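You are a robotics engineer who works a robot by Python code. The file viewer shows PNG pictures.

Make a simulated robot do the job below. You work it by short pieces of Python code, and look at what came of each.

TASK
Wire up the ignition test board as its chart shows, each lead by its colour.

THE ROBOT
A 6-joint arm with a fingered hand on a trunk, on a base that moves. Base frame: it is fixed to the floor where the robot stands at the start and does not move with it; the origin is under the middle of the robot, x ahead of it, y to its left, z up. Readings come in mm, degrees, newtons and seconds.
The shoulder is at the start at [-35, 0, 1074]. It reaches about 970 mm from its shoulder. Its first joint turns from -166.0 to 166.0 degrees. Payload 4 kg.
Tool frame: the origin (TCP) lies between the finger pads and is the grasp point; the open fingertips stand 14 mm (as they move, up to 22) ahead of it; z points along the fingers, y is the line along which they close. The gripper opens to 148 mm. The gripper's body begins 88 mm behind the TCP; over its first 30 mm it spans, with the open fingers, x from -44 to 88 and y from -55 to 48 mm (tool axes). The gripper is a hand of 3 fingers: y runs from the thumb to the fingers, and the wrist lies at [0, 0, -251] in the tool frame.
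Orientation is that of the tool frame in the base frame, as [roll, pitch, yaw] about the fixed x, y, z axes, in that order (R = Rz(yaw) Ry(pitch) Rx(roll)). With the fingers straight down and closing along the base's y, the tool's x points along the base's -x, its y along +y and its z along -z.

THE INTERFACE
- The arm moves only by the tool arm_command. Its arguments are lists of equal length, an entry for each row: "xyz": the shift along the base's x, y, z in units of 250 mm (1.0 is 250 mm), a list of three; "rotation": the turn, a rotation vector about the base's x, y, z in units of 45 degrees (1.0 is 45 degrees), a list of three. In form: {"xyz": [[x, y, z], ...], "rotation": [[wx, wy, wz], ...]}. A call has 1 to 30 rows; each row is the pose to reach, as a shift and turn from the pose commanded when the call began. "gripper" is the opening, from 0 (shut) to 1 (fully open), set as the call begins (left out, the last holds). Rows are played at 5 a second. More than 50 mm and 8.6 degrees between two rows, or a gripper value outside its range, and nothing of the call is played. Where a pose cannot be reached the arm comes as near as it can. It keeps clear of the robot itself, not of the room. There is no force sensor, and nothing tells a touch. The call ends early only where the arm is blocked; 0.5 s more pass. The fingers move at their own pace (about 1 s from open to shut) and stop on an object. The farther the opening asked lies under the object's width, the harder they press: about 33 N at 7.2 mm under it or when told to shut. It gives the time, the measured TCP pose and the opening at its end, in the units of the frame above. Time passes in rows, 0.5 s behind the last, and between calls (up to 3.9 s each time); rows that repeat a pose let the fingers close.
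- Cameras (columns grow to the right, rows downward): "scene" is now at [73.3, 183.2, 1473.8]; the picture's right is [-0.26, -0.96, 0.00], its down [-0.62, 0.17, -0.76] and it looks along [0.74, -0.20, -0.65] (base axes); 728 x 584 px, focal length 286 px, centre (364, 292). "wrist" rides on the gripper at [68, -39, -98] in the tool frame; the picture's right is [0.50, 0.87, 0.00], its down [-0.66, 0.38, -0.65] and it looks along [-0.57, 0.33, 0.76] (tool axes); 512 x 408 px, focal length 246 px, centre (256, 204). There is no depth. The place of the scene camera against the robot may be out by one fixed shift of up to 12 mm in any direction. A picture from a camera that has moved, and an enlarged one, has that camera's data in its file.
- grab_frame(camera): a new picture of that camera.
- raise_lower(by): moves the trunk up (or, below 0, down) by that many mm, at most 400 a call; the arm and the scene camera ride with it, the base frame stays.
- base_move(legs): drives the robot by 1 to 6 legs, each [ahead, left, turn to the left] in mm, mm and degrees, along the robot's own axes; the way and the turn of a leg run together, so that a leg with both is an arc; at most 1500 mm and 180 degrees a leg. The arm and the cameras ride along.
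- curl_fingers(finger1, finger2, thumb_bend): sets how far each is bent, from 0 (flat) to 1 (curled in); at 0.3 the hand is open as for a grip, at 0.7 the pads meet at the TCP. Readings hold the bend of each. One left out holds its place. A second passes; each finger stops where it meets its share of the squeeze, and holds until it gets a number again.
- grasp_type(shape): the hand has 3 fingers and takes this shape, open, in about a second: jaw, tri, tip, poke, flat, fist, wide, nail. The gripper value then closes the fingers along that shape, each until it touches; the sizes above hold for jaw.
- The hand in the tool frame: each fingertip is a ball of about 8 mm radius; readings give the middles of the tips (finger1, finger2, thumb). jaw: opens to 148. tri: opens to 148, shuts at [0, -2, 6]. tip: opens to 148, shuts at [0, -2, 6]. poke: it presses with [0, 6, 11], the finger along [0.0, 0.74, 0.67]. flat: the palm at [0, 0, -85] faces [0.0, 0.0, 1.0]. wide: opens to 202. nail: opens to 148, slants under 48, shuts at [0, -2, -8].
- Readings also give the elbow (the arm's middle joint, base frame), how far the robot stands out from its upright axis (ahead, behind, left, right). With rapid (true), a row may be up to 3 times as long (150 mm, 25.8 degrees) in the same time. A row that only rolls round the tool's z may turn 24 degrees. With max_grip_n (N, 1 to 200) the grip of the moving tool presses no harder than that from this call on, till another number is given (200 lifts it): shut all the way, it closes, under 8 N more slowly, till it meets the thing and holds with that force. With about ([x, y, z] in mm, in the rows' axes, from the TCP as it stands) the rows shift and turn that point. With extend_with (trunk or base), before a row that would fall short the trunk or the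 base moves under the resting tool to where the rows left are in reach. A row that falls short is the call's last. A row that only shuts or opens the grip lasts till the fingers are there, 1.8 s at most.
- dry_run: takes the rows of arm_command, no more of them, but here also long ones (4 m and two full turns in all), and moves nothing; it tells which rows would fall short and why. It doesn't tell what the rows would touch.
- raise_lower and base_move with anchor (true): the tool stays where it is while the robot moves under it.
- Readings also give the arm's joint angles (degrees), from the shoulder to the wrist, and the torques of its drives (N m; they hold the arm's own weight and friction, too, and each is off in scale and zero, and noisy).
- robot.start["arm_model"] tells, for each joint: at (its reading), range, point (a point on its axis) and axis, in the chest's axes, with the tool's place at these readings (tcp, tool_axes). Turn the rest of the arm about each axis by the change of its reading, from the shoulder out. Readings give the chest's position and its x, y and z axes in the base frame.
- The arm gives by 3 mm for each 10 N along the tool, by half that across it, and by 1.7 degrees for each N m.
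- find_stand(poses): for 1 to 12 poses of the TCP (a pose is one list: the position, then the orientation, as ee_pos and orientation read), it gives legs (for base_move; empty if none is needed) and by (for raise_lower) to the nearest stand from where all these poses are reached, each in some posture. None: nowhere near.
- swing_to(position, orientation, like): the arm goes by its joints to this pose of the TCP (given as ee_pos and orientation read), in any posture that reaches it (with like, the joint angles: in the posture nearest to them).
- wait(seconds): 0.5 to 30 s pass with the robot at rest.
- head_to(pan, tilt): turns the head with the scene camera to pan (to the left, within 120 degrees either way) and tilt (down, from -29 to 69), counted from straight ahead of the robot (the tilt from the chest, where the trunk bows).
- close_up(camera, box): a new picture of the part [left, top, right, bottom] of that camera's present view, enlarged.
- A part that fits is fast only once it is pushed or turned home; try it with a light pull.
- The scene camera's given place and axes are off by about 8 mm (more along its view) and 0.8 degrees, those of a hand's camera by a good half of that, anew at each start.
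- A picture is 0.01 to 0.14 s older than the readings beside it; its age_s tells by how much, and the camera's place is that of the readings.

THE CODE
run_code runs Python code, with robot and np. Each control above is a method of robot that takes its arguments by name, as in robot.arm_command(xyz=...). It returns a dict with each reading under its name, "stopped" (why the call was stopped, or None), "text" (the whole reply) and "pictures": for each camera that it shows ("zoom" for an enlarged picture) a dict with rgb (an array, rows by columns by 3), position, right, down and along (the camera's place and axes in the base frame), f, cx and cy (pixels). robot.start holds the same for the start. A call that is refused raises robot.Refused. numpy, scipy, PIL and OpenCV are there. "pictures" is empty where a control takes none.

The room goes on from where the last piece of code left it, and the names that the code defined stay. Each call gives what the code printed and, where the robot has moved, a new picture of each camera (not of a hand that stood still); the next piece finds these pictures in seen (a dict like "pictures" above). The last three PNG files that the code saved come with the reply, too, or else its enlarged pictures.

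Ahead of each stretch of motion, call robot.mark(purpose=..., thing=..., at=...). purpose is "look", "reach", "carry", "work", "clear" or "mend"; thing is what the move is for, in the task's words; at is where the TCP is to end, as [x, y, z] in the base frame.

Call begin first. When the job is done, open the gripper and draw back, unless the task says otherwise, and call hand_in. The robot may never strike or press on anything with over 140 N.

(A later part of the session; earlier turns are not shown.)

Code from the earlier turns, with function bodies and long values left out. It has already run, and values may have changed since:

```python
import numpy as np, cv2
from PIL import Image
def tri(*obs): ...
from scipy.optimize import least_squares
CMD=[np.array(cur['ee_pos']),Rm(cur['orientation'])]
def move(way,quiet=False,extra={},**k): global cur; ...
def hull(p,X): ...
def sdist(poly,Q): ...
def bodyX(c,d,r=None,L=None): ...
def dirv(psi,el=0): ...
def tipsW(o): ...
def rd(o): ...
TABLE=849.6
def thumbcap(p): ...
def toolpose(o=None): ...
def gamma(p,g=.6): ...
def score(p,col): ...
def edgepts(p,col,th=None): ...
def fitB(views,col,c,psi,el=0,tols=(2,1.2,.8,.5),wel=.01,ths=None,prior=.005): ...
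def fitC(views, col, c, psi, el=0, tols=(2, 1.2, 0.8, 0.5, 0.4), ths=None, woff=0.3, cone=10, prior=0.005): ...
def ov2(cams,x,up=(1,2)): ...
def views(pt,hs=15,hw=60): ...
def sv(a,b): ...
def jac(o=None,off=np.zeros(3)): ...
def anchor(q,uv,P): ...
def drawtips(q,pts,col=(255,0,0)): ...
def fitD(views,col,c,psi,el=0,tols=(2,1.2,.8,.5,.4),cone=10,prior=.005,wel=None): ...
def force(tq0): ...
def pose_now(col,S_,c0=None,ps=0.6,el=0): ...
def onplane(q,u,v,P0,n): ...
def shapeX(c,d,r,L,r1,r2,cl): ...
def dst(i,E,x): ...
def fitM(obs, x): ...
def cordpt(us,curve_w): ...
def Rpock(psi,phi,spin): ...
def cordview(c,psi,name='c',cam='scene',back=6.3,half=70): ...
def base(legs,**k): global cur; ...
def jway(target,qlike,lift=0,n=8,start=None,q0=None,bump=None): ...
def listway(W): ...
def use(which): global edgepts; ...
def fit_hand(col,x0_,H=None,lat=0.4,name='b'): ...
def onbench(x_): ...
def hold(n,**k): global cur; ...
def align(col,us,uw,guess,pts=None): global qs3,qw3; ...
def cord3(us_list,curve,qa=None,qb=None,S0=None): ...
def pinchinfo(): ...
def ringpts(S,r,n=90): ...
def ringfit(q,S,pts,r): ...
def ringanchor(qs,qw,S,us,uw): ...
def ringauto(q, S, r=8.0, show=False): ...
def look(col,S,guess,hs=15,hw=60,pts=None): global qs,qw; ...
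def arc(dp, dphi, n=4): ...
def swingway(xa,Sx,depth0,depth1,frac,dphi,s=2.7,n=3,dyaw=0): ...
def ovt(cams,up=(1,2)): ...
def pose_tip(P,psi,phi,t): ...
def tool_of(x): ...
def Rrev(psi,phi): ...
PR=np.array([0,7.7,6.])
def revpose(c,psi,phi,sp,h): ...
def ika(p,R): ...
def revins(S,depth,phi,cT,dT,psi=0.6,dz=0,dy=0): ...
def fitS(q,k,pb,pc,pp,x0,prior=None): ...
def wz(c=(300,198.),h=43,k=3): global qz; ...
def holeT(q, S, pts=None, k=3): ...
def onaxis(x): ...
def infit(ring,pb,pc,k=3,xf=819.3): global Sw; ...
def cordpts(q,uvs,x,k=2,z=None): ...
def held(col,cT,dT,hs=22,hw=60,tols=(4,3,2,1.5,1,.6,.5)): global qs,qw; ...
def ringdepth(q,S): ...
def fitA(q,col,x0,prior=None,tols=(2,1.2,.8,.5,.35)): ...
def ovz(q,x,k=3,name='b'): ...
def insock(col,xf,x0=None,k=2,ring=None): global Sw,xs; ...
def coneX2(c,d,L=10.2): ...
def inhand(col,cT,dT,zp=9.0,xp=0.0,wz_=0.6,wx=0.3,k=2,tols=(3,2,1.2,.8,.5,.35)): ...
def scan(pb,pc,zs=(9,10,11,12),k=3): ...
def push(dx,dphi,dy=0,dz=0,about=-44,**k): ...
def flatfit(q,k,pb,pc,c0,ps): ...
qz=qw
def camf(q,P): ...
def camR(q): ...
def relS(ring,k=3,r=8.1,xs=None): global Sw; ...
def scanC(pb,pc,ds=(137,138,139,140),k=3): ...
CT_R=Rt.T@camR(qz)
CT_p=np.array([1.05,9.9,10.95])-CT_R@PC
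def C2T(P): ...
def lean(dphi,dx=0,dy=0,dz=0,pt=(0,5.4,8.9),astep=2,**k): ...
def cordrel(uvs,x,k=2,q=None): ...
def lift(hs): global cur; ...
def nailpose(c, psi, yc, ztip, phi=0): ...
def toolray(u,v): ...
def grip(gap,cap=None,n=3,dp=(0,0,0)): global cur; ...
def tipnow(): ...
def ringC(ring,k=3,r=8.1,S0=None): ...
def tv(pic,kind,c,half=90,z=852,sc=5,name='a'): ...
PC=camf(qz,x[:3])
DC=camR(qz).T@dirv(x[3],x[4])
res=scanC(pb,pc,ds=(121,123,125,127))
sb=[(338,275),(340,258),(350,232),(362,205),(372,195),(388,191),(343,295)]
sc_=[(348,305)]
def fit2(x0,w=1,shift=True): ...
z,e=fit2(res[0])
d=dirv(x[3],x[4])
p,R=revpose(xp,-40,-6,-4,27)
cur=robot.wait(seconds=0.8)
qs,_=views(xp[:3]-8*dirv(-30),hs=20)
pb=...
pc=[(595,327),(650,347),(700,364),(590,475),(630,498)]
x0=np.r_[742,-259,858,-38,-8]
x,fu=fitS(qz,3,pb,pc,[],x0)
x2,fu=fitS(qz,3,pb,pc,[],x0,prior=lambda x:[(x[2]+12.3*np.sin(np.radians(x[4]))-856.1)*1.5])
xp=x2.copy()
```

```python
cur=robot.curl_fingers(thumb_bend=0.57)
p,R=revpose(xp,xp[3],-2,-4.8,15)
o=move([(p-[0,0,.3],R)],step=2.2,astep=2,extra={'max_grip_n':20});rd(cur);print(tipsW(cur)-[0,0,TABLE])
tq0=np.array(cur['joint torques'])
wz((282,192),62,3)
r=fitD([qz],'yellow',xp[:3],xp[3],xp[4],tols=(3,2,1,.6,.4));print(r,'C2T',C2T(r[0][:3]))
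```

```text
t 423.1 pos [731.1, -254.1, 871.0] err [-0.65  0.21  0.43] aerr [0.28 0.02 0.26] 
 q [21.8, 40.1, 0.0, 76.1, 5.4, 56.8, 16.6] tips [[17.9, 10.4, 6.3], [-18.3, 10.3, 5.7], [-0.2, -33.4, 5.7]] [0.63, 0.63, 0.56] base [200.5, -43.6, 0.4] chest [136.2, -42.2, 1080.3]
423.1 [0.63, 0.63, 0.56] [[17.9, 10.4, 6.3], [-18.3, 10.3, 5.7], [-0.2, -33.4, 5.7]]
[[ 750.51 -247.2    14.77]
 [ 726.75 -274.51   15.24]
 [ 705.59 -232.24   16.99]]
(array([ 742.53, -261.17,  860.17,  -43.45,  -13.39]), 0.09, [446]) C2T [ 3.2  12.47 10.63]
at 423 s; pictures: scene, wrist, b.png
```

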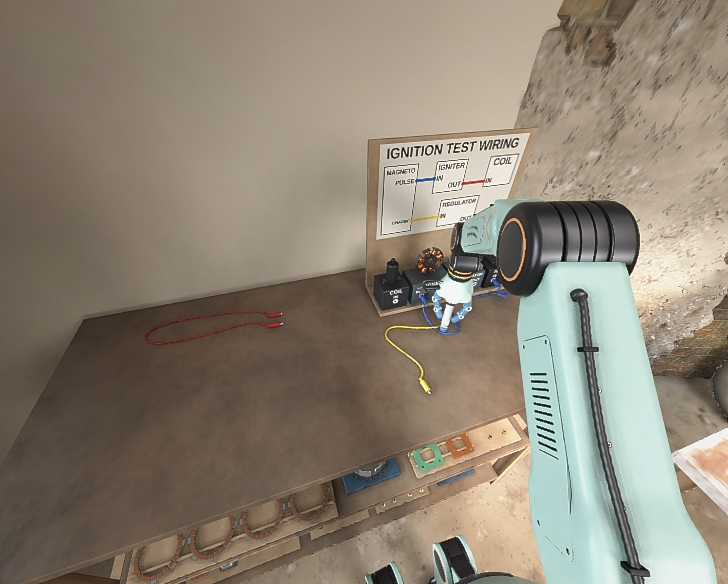

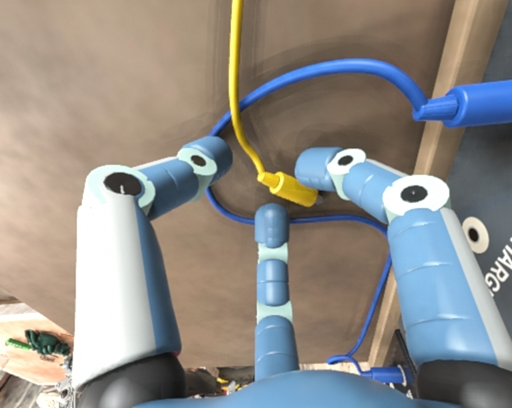

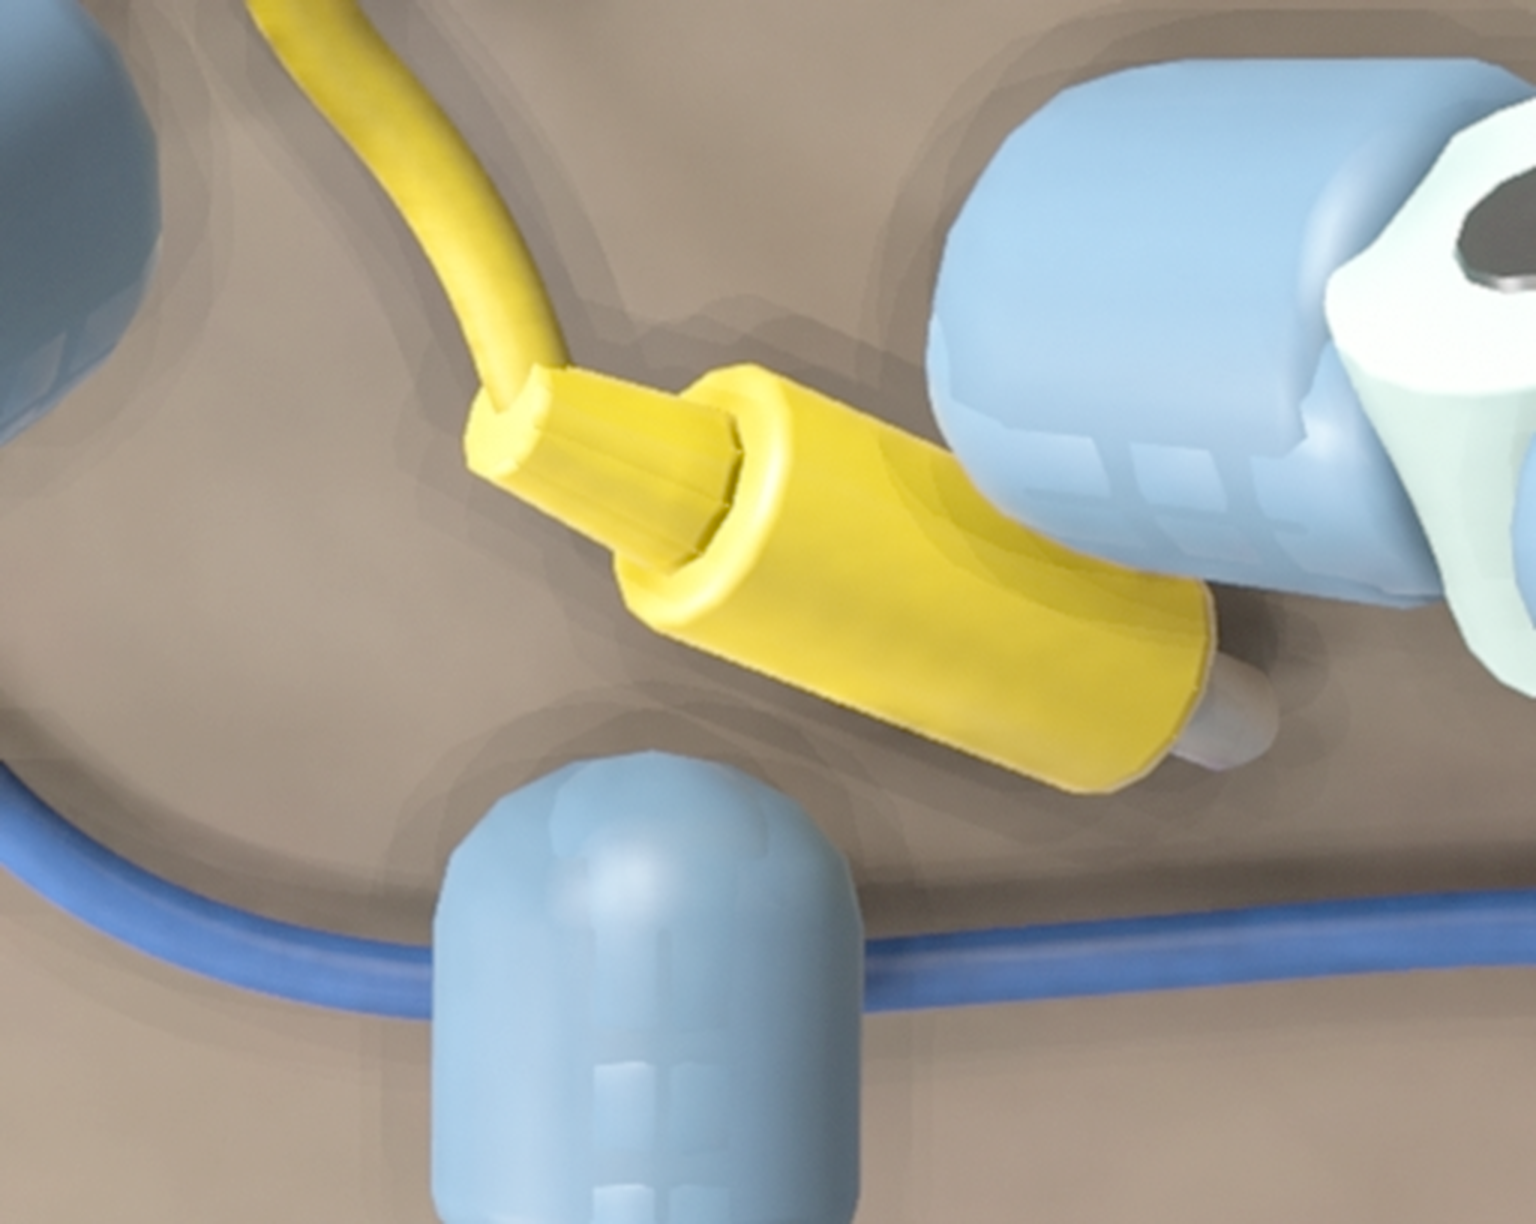

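```python
import inspect, linecache
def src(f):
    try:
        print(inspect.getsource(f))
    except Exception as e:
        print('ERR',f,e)
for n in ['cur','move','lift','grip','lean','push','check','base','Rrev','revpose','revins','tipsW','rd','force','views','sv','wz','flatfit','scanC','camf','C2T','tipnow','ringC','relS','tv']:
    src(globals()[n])
```

```text
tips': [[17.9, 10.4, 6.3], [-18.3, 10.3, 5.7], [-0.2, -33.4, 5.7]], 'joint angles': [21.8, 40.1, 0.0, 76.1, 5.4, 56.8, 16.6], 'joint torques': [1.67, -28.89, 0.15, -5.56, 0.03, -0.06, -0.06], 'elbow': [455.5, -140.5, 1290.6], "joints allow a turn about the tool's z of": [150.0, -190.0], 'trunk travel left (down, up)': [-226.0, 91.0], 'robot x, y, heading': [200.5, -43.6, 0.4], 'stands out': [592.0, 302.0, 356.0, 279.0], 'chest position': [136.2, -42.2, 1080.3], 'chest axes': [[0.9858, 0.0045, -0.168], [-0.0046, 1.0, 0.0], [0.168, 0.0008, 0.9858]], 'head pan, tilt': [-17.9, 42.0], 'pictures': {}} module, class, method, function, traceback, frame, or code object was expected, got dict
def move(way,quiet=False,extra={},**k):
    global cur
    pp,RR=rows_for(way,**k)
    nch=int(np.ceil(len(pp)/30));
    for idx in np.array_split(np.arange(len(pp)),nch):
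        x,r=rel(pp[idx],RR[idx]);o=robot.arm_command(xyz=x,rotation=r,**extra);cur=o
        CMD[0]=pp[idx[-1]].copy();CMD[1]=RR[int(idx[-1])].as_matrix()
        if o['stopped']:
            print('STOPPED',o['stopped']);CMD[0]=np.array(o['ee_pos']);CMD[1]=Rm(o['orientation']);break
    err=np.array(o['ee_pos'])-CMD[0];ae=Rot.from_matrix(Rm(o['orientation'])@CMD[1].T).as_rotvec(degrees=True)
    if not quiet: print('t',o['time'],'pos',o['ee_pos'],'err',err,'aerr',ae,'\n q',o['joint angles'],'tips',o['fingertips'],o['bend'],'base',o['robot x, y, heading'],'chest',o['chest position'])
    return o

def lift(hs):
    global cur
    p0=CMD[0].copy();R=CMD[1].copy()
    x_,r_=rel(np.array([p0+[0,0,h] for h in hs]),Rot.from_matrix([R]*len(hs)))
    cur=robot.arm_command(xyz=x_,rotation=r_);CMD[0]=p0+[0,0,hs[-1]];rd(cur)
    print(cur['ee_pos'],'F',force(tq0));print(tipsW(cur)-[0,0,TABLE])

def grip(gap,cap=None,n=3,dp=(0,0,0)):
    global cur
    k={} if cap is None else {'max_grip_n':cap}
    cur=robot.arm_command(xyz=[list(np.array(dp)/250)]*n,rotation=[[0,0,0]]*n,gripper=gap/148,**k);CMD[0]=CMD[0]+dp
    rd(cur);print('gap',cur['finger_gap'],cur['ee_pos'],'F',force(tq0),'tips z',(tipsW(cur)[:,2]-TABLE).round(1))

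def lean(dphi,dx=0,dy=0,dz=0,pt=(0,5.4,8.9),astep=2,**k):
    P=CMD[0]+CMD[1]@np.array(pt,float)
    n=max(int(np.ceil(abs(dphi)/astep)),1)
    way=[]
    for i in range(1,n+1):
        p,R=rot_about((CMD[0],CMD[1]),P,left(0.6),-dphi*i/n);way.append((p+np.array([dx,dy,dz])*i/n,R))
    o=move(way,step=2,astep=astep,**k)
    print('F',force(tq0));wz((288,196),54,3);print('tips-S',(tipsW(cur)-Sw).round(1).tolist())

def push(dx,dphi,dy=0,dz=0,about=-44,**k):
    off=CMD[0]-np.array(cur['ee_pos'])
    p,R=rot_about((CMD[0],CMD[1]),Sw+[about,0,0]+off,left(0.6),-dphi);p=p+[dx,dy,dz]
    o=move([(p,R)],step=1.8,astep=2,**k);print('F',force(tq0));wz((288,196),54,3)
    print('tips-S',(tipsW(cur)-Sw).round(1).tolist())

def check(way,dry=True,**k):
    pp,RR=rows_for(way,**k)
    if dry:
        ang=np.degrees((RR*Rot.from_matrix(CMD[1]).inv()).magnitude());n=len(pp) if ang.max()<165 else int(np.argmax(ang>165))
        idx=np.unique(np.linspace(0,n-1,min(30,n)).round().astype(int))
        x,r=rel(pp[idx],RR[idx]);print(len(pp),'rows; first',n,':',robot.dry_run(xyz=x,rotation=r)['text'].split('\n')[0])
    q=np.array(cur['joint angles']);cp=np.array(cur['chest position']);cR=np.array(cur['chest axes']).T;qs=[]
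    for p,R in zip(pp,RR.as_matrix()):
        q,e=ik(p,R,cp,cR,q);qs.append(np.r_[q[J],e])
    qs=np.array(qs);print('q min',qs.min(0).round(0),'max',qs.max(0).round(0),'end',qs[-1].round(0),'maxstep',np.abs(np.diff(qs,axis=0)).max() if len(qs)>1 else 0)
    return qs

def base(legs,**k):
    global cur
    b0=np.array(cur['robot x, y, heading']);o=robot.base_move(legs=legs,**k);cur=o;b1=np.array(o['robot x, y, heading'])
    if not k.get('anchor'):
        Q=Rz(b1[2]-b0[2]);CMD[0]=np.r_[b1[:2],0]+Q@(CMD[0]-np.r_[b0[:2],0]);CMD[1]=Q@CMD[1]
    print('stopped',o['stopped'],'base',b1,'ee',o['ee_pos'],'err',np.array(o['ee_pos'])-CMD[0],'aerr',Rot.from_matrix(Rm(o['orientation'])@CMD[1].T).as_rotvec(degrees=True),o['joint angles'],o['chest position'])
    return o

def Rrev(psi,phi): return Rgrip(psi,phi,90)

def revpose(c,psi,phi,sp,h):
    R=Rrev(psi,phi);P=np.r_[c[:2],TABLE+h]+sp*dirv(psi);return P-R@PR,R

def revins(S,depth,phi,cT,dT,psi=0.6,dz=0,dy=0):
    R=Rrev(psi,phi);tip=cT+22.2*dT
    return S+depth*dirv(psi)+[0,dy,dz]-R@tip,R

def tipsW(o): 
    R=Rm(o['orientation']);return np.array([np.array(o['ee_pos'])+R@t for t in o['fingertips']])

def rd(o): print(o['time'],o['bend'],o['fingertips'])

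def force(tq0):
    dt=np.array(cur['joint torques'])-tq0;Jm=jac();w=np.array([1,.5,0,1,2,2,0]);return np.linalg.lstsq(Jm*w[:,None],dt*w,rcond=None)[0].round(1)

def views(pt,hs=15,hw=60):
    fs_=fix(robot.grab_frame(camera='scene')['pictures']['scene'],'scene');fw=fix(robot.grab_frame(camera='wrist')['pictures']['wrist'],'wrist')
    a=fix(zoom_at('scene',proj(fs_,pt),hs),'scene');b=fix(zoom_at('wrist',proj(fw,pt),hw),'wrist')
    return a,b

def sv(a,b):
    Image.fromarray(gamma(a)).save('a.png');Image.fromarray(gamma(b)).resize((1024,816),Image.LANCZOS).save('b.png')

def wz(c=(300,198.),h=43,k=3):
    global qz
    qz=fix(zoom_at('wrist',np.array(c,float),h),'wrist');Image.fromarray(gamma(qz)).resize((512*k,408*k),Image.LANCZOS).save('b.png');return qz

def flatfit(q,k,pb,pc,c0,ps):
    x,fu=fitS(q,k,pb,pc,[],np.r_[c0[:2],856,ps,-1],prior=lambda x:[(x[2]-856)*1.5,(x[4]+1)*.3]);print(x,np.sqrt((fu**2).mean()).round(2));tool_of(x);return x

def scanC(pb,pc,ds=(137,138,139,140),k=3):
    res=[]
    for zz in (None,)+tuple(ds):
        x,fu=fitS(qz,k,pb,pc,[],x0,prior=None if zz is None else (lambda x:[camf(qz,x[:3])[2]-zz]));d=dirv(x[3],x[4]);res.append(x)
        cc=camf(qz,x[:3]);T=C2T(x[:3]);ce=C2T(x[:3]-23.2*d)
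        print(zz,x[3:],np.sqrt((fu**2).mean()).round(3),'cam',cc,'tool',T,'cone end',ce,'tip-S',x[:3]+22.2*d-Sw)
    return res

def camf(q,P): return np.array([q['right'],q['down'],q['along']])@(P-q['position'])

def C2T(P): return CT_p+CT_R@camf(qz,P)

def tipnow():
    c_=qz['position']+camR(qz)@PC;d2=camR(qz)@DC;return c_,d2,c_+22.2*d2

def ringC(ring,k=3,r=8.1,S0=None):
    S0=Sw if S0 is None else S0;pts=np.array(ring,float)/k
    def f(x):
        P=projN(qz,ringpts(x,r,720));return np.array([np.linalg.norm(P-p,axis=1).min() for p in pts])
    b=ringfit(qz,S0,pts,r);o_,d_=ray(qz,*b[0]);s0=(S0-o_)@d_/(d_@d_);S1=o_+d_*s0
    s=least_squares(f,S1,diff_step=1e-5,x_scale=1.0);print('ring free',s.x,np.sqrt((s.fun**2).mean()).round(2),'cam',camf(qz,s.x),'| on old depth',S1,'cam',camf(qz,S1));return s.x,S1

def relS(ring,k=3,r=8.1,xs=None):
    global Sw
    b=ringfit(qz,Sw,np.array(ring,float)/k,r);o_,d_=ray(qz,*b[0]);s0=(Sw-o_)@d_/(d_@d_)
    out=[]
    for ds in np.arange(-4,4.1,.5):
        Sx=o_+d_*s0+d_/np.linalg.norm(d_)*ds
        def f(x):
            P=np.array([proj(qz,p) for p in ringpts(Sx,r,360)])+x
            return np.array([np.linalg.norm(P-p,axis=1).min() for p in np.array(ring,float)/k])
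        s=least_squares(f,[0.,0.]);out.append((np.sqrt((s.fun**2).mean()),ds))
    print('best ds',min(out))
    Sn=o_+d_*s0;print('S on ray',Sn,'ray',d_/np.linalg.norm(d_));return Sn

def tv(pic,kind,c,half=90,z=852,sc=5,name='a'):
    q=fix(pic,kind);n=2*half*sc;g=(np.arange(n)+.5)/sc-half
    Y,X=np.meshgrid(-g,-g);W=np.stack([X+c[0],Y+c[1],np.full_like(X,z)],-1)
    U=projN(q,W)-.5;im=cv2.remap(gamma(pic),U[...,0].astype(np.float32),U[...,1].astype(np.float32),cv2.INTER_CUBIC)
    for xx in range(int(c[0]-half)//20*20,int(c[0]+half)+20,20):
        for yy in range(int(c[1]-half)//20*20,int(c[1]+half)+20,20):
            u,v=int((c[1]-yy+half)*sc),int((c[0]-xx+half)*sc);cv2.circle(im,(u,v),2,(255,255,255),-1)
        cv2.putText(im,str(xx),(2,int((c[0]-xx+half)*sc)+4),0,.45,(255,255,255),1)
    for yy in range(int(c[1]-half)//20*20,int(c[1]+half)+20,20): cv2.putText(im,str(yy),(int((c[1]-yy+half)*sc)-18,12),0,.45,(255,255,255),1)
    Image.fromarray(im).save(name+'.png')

at 423 s; pictures: none, as the robot has not moved
```

```python
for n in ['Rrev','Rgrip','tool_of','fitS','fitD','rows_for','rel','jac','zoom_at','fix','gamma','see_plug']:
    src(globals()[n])
print('PR',PR,'CMD',CMD, 'tq0',tq0)
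print(cur['text'][:1500])
a=robot.grab_frame(camera='scene')['pictures']['scene'];b=robot.grab_frame(camera='wrist')['pictures']['wrist']
Image.fromarray(gamma(a)).resize((1456,1168),Image.LANCZOS).save('a.png');Image.fromarray(gamma(b)).resize((1024,816),Image.LANCZOS).save('b.png')
```

```text
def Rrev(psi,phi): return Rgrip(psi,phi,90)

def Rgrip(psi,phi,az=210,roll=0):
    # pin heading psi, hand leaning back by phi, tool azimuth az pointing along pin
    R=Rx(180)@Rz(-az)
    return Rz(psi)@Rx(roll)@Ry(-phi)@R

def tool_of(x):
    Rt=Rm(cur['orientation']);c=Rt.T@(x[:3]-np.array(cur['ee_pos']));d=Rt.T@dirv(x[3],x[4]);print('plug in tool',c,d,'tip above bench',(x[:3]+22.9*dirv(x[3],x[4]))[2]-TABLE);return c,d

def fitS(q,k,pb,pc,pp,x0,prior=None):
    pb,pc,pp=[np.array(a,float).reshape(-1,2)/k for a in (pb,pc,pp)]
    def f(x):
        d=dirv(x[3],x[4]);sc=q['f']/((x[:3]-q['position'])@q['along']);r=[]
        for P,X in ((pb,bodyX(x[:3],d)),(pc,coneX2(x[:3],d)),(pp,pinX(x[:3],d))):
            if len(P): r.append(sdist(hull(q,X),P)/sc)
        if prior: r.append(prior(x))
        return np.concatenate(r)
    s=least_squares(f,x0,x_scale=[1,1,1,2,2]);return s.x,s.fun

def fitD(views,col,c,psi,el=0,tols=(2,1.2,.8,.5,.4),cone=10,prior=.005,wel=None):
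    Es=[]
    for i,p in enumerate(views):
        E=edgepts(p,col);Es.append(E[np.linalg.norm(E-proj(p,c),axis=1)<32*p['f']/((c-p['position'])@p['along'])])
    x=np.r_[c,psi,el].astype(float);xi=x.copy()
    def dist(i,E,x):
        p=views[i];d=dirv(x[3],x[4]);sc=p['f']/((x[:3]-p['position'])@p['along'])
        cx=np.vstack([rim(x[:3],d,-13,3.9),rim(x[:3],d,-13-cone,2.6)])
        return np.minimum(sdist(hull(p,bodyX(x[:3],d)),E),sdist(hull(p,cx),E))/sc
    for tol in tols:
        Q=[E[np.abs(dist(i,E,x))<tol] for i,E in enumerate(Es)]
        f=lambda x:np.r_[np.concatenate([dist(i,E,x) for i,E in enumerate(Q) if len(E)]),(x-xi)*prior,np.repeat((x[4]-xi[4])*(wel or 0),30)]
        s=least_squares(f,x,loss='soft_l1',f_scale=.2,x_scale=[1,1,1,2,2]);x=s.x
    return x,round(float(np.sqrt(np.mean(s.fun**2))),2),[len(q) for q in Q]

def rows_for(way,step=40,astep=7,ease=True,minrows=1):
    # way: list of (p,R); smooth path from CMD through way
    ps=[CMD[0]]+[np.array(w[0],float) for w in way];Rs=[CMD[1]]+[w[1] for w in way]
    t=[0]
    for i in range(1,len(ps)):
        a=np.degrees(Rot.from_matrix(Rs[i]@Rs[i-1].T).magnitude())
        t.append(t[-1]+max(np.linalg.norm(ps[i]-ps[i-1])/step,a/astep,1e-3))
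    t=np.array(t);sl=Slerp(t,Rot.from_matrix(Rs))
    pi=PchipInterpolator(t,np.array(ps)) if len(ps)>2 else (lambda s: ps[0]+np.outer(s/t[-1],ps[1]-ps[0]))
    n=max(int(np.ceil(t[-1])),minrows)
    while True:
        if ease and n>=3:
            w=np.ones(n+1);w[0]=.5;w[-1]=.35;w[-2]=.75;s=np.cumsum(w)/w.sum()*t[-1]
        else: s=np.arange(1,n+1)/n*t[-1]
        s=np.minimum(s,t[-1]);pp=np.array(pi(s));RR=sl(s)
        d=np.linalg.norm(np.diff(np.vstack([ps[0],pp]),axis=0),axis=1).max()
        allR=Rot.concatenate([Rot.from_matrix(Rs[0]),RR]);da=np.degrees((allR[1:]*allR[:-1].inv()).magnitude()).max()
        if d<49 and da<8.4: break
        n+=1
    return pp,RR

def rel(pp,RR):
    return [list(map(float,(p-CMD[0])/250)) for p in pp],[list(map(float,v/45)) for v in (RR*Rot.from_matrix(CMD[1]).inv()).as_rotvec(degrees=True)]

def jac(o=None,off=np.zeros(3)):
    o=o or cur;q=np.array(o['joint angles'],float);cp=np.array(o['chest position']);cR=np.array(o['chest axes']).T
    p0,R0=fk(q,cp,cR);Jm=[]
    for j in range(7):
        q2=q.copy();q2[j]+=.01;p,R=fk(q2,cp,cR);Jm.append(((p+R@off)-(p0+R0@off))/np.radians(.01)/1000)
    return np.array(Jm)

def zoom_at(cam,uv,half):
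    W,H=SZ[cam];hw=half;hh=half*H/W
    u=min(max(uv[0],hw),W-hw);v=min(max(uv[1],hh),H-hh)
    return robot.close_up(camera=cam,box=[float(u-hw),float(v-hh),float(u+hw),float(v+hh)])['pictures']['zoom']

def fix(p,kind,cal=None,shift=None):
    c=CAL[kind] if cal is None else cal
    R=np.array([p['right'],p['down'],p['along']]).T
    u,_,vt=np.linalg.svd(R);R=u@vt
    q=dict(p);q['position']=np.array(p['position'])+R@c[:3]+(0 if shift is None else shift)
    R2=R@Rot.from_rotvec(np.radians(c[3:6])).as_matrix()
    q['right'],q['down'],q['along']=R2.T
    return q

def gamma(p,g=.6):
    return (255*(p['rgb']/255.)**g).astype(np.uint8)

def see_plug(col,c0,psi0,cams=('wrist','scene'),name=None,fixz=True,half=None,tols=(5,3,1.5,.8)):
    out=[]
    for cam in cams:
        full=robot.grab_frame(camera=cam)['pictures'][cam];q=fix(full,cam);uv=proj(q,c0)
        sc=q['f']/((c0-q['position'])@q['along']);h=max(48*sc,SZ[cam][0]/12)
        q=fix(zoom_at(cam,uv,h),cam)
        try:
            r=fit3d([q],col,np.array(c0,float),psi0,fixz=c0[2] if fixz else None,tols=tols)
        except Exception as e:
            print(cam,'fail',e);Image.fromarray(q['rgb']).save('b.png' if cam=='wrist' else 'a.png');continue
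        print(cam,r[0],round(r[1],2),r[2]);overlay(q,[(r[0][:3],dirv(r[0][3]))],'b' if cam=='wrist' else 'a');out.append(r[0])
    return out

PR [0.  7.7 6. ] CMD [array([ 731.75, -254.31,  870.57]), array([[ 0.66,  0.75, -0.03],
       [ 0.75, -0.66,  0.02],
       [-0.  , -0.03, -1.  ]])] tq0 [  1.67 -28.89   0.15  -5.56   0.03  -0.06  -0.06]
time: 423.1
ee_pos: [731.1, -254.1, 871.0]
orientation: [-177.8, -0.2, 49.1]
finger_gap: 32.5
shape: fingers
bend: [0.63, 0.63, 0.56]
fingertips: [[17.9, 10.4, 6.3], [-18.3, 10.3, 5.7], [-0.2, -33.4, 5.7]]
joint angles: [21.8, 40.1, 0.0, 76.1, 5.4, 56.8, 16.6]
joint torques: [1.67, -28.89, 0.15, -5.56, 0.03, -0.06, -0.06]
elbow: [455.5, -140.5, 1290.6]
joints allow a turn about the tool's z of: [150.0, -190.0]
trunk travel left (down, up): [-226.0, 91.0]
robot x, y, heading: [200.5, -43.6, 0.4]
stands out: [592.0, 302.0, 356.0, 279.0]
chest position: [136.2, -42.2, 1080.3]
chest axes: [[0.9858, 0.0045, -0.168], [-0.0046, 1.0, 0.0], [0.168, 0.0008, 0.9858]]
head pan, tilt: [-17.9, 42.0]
at 423 s; pictures: a.png, b.png
```

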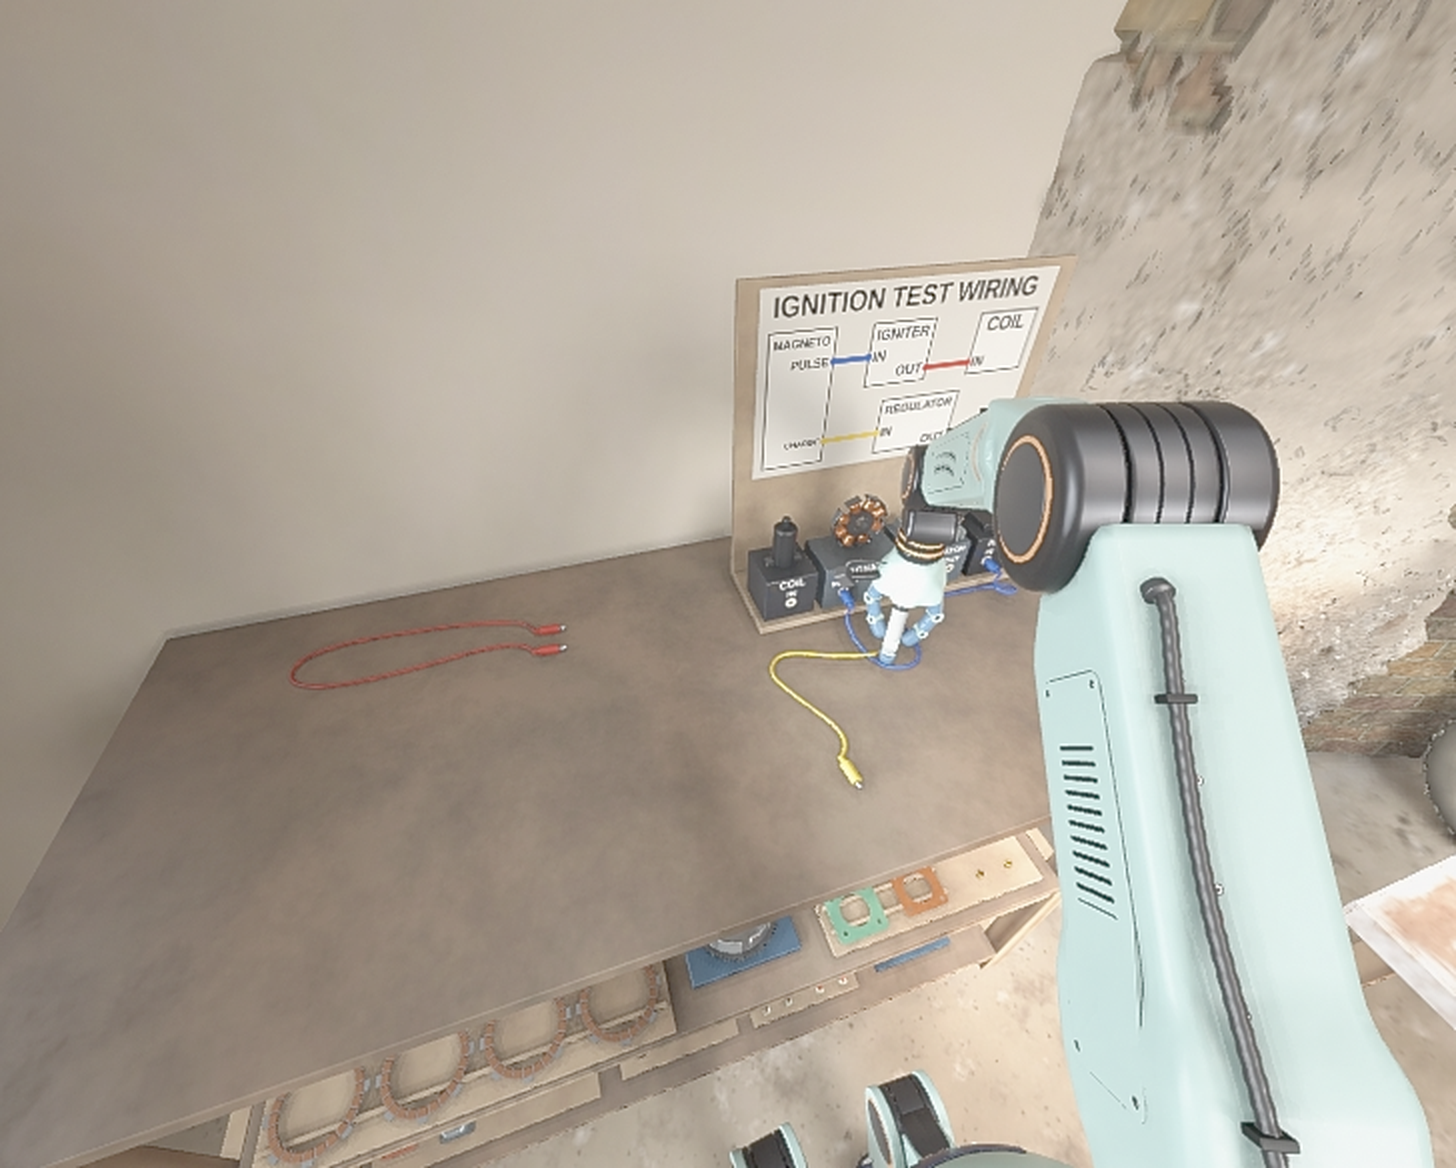

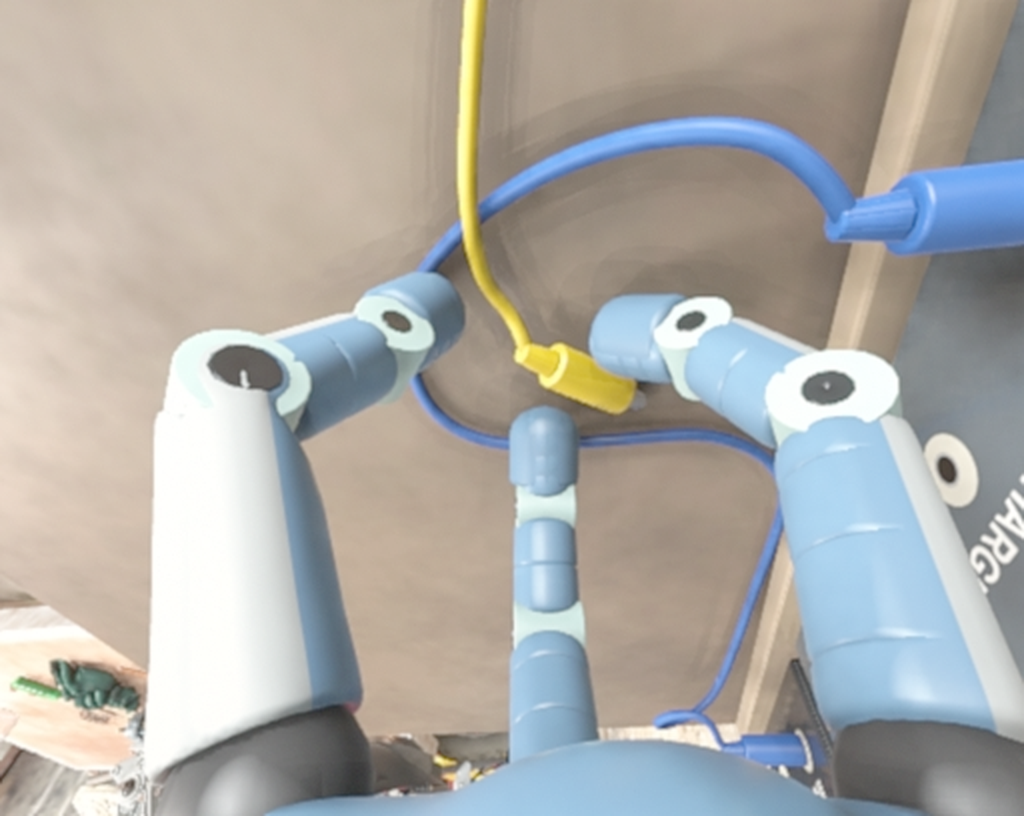

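```python
wz((288,190),54,3)
x,e,n=fitD([qz],'yellow',np.array([742,-261.5,859.]),-42,-10)
print(x,e,n,C2T(x[:3]),camf(qz,x[:3]))
print(tipsW(cur)-[0,0,TABLE])
print(CT_p,CT_R,PC,DC)
```

```text
[ 742.54 -261.24  860.07  -43.43  -13.43] 0.09 [526] [ 3.15 12.53 10.72] [ 21.33  -7.95 138.51]
[[ 750.51 -247.2    14.77]
 [ 726.75 -274.51   15.24]
 [ 705.59 -232.24   16.99]]
[ 65.08 -48.09 -99.69] [[ 0.51 -0.65 -0.56]
 [ 0.86  0.39  0.33]
 [ 0.   -0.65  0.76]] [ 15.55  -8.54 137.77] [0.96 0.25 0.13]
at 423 s; pictures: b.png
```

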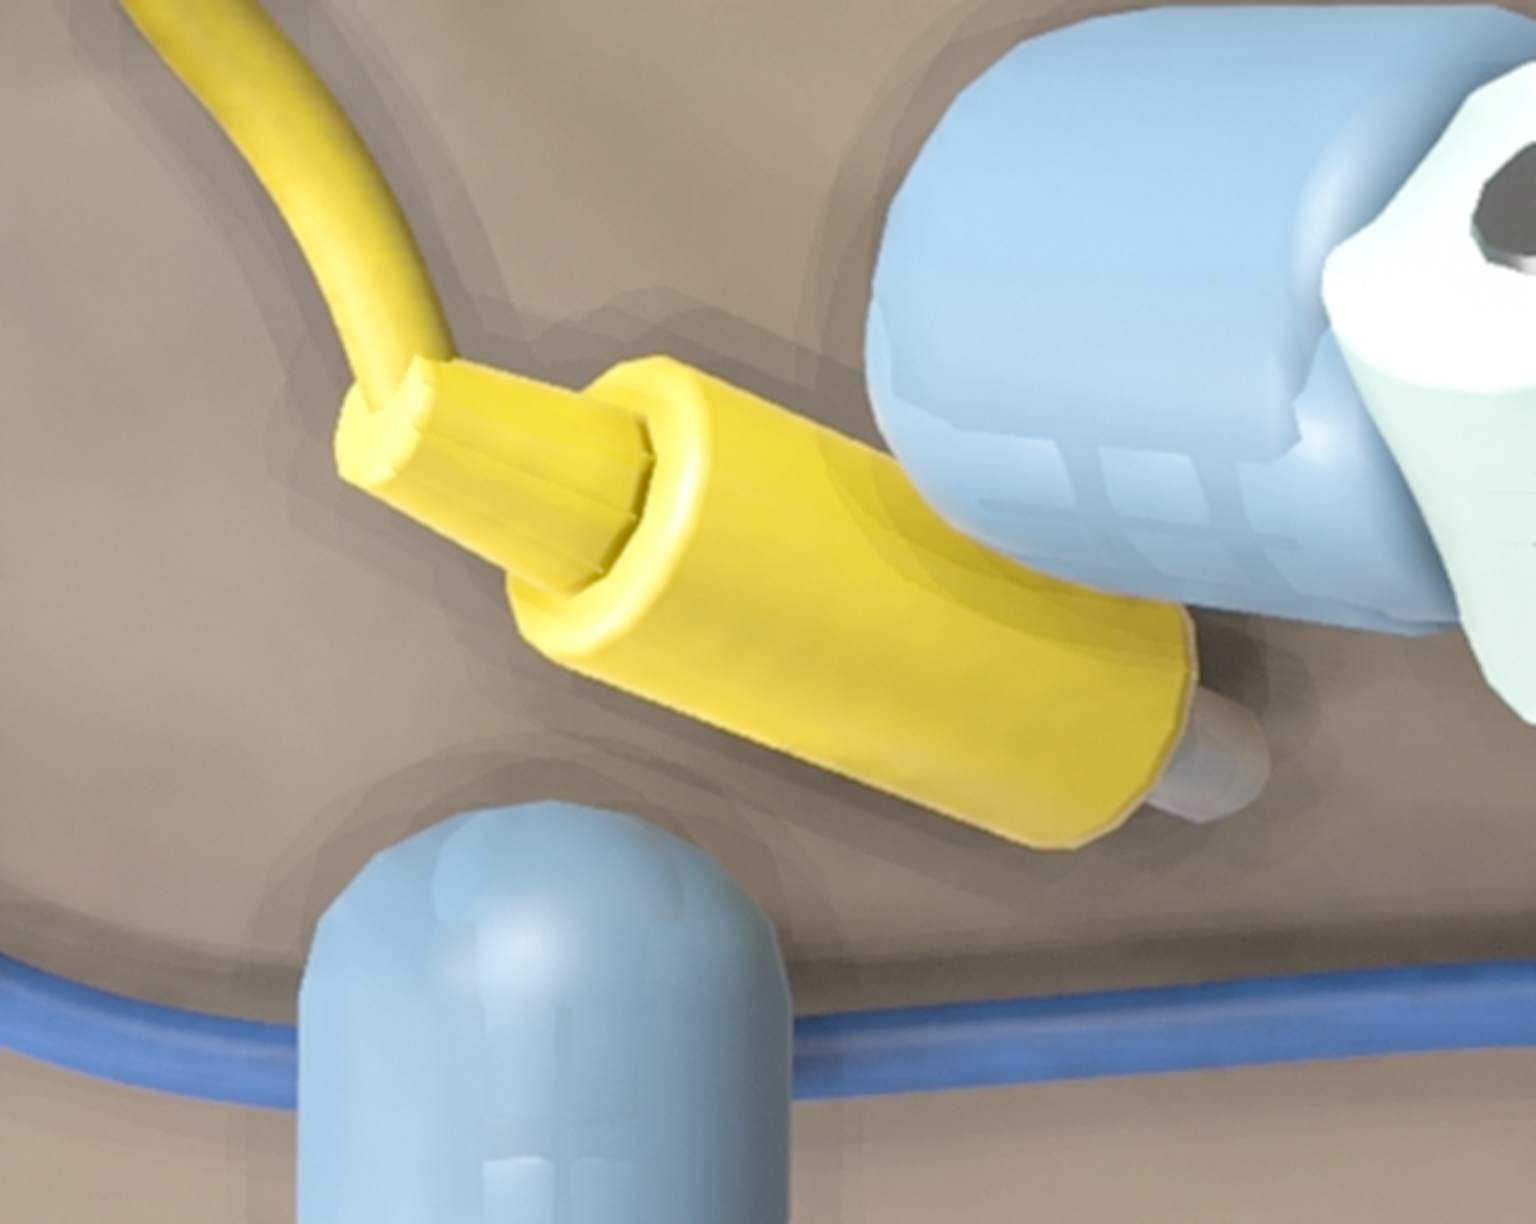

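```python
R=CMD[1].copy();p=CMD[0]+R[:,0]*1.2+[0,0,-4.2]
robot.mark(purpose='reach',thing='yellow lead, first plug',at=[float(v) for v in p])
o=move([(p,R)],step=2.5)
print(tipsW(cur)-[0,0,TABLE],'F',force(tq0))
wz((288,190),54,3)
x,e,n=fitD([qz],'yellow',np.array([742,-261.5,859.]),-42,-10)
print(x,e,n,C2T(x[:3]),camf(qz,x[:3]))
```

```text
t 423.9 pos [732.3, -254.4, 867.5] err [-0.24 -0.99  1.13] aerr [0.28 0.02 0.26] 
 q [21.7, 40.6, 0.0, 75.9, 5.4, 56.6, 16.7] tips [[17.9, 10.4, 6.3], [-18.3, 10.3, 5.7], [-0.2, -33.4, 5.7]] [0.63, 0.63, 0.56] base [200.5, -43.6, 0.4] chest [136.2, -42.2, 1080.3]
[[ 751.71 -247.5    11.27]
 [ 727.95 -274.81   11.74]
 [ 706.79 -232.54   13.49]] F [ 0.2  0.1 -0.4]
[ 741.97 -258.95  859.78  -44.09  -13.75] 0.1 [644] [ 2.16 11.52  6.33] [ 19.94  -4.83 135.4 ]
at 424 s; pictures: scene, wrist, b.png
```

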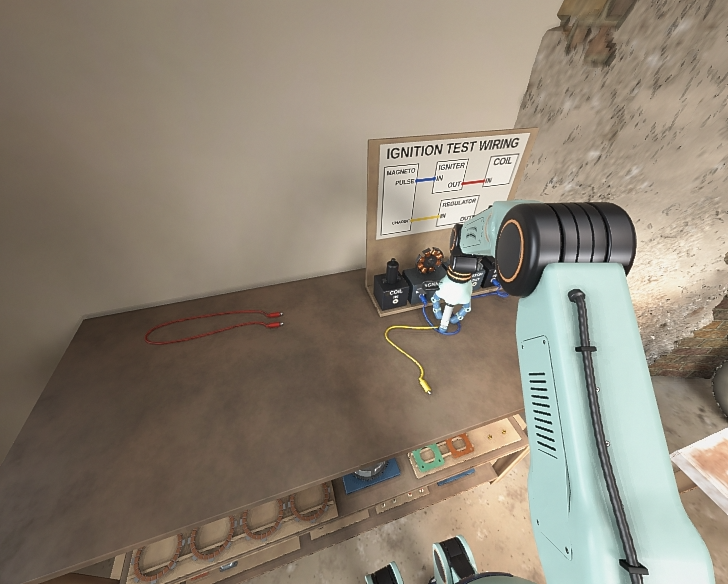

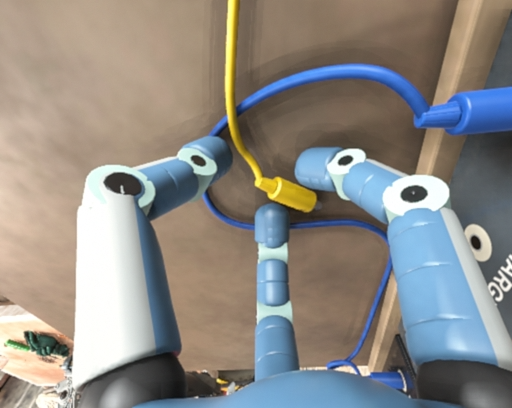

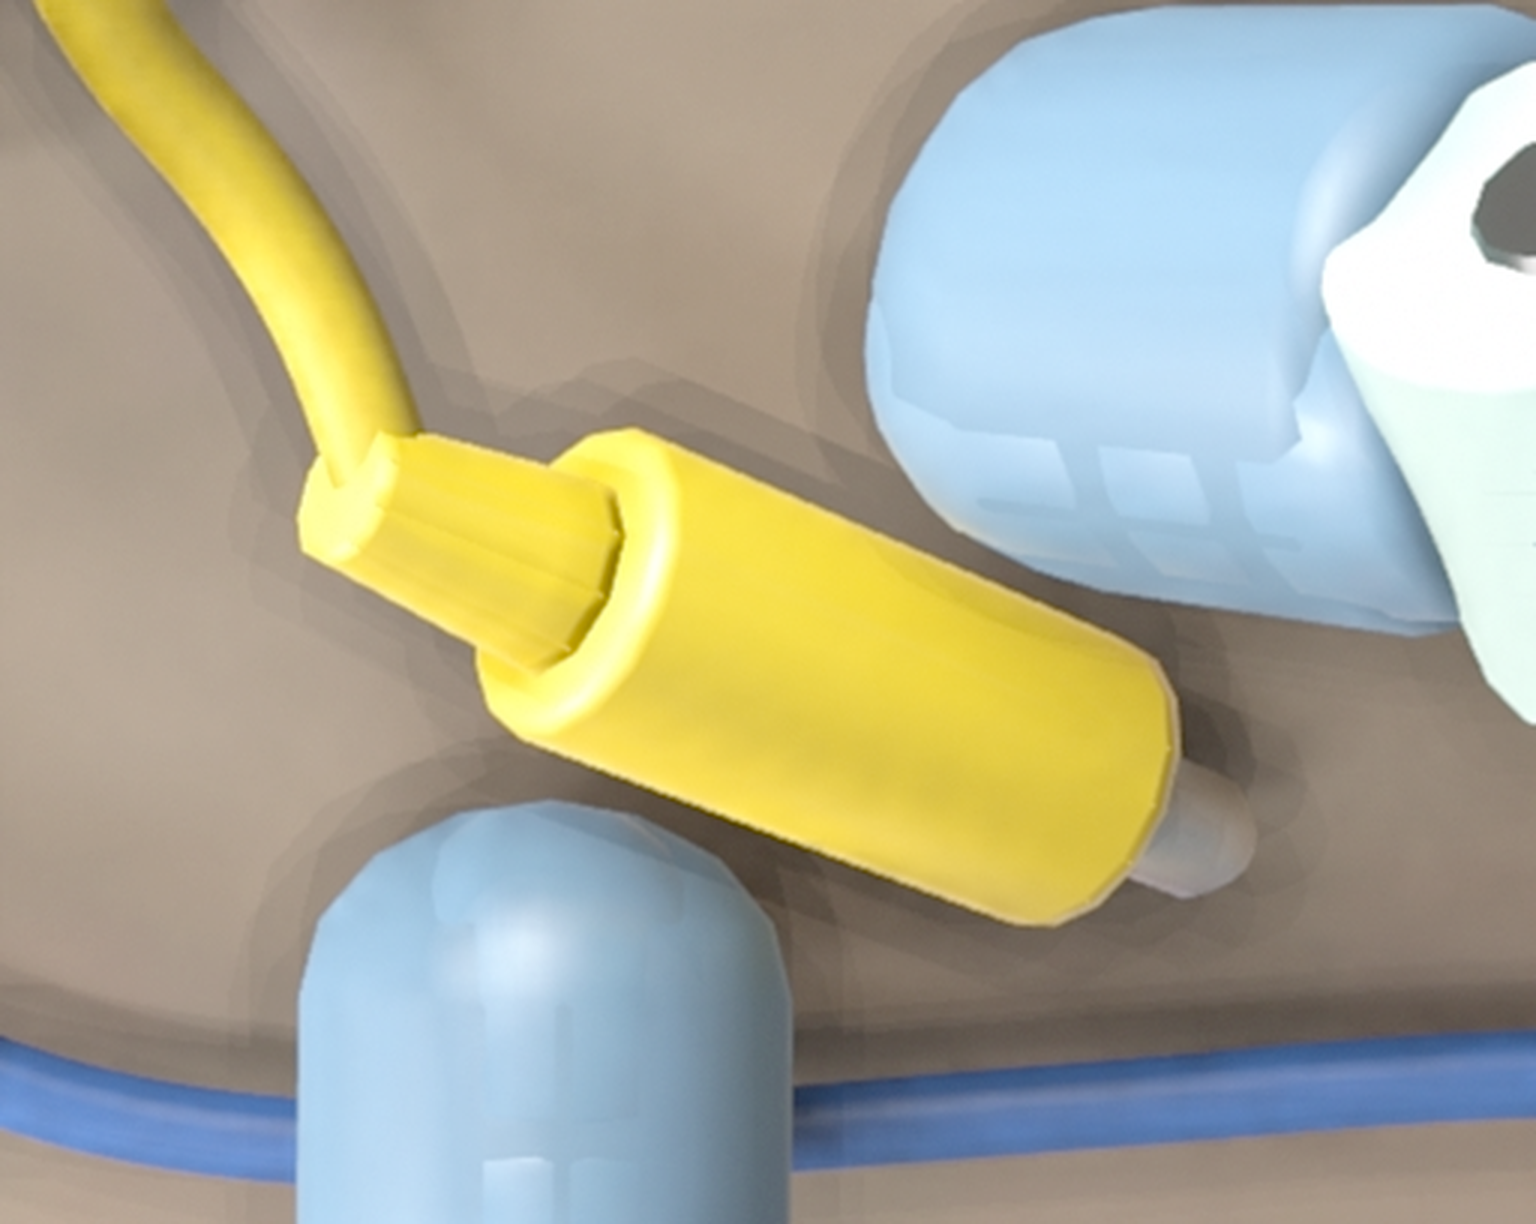

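```python
cur=robot.curl_fingers(finger1=0.685,finger2=0.685);rd(cur);print('F',force(tq0))
wz((288,190),54,3)
x,e,n=fitD([qz],'yellow',x[:3],x[3],x[4])
print(x,e,n,C2T(x[:3]),camf(qz,x[:3]))
```

```text
425.2 [0.67, 0.67, 0.56] [[11.7, 4.6, 6.7], [-11.1, 4.6, 6.8], [-0.2, -33.4, 5.7]]
F [-0.  -0.  -0.2]
[ 740.44 -257.96  858.    -46.51  -15.14] 0.13 [408] [1.87 9.76 8.38] [ 18.28  -6.67 136.54]
at 425 s; pictures: scene, wrist, b.png
```

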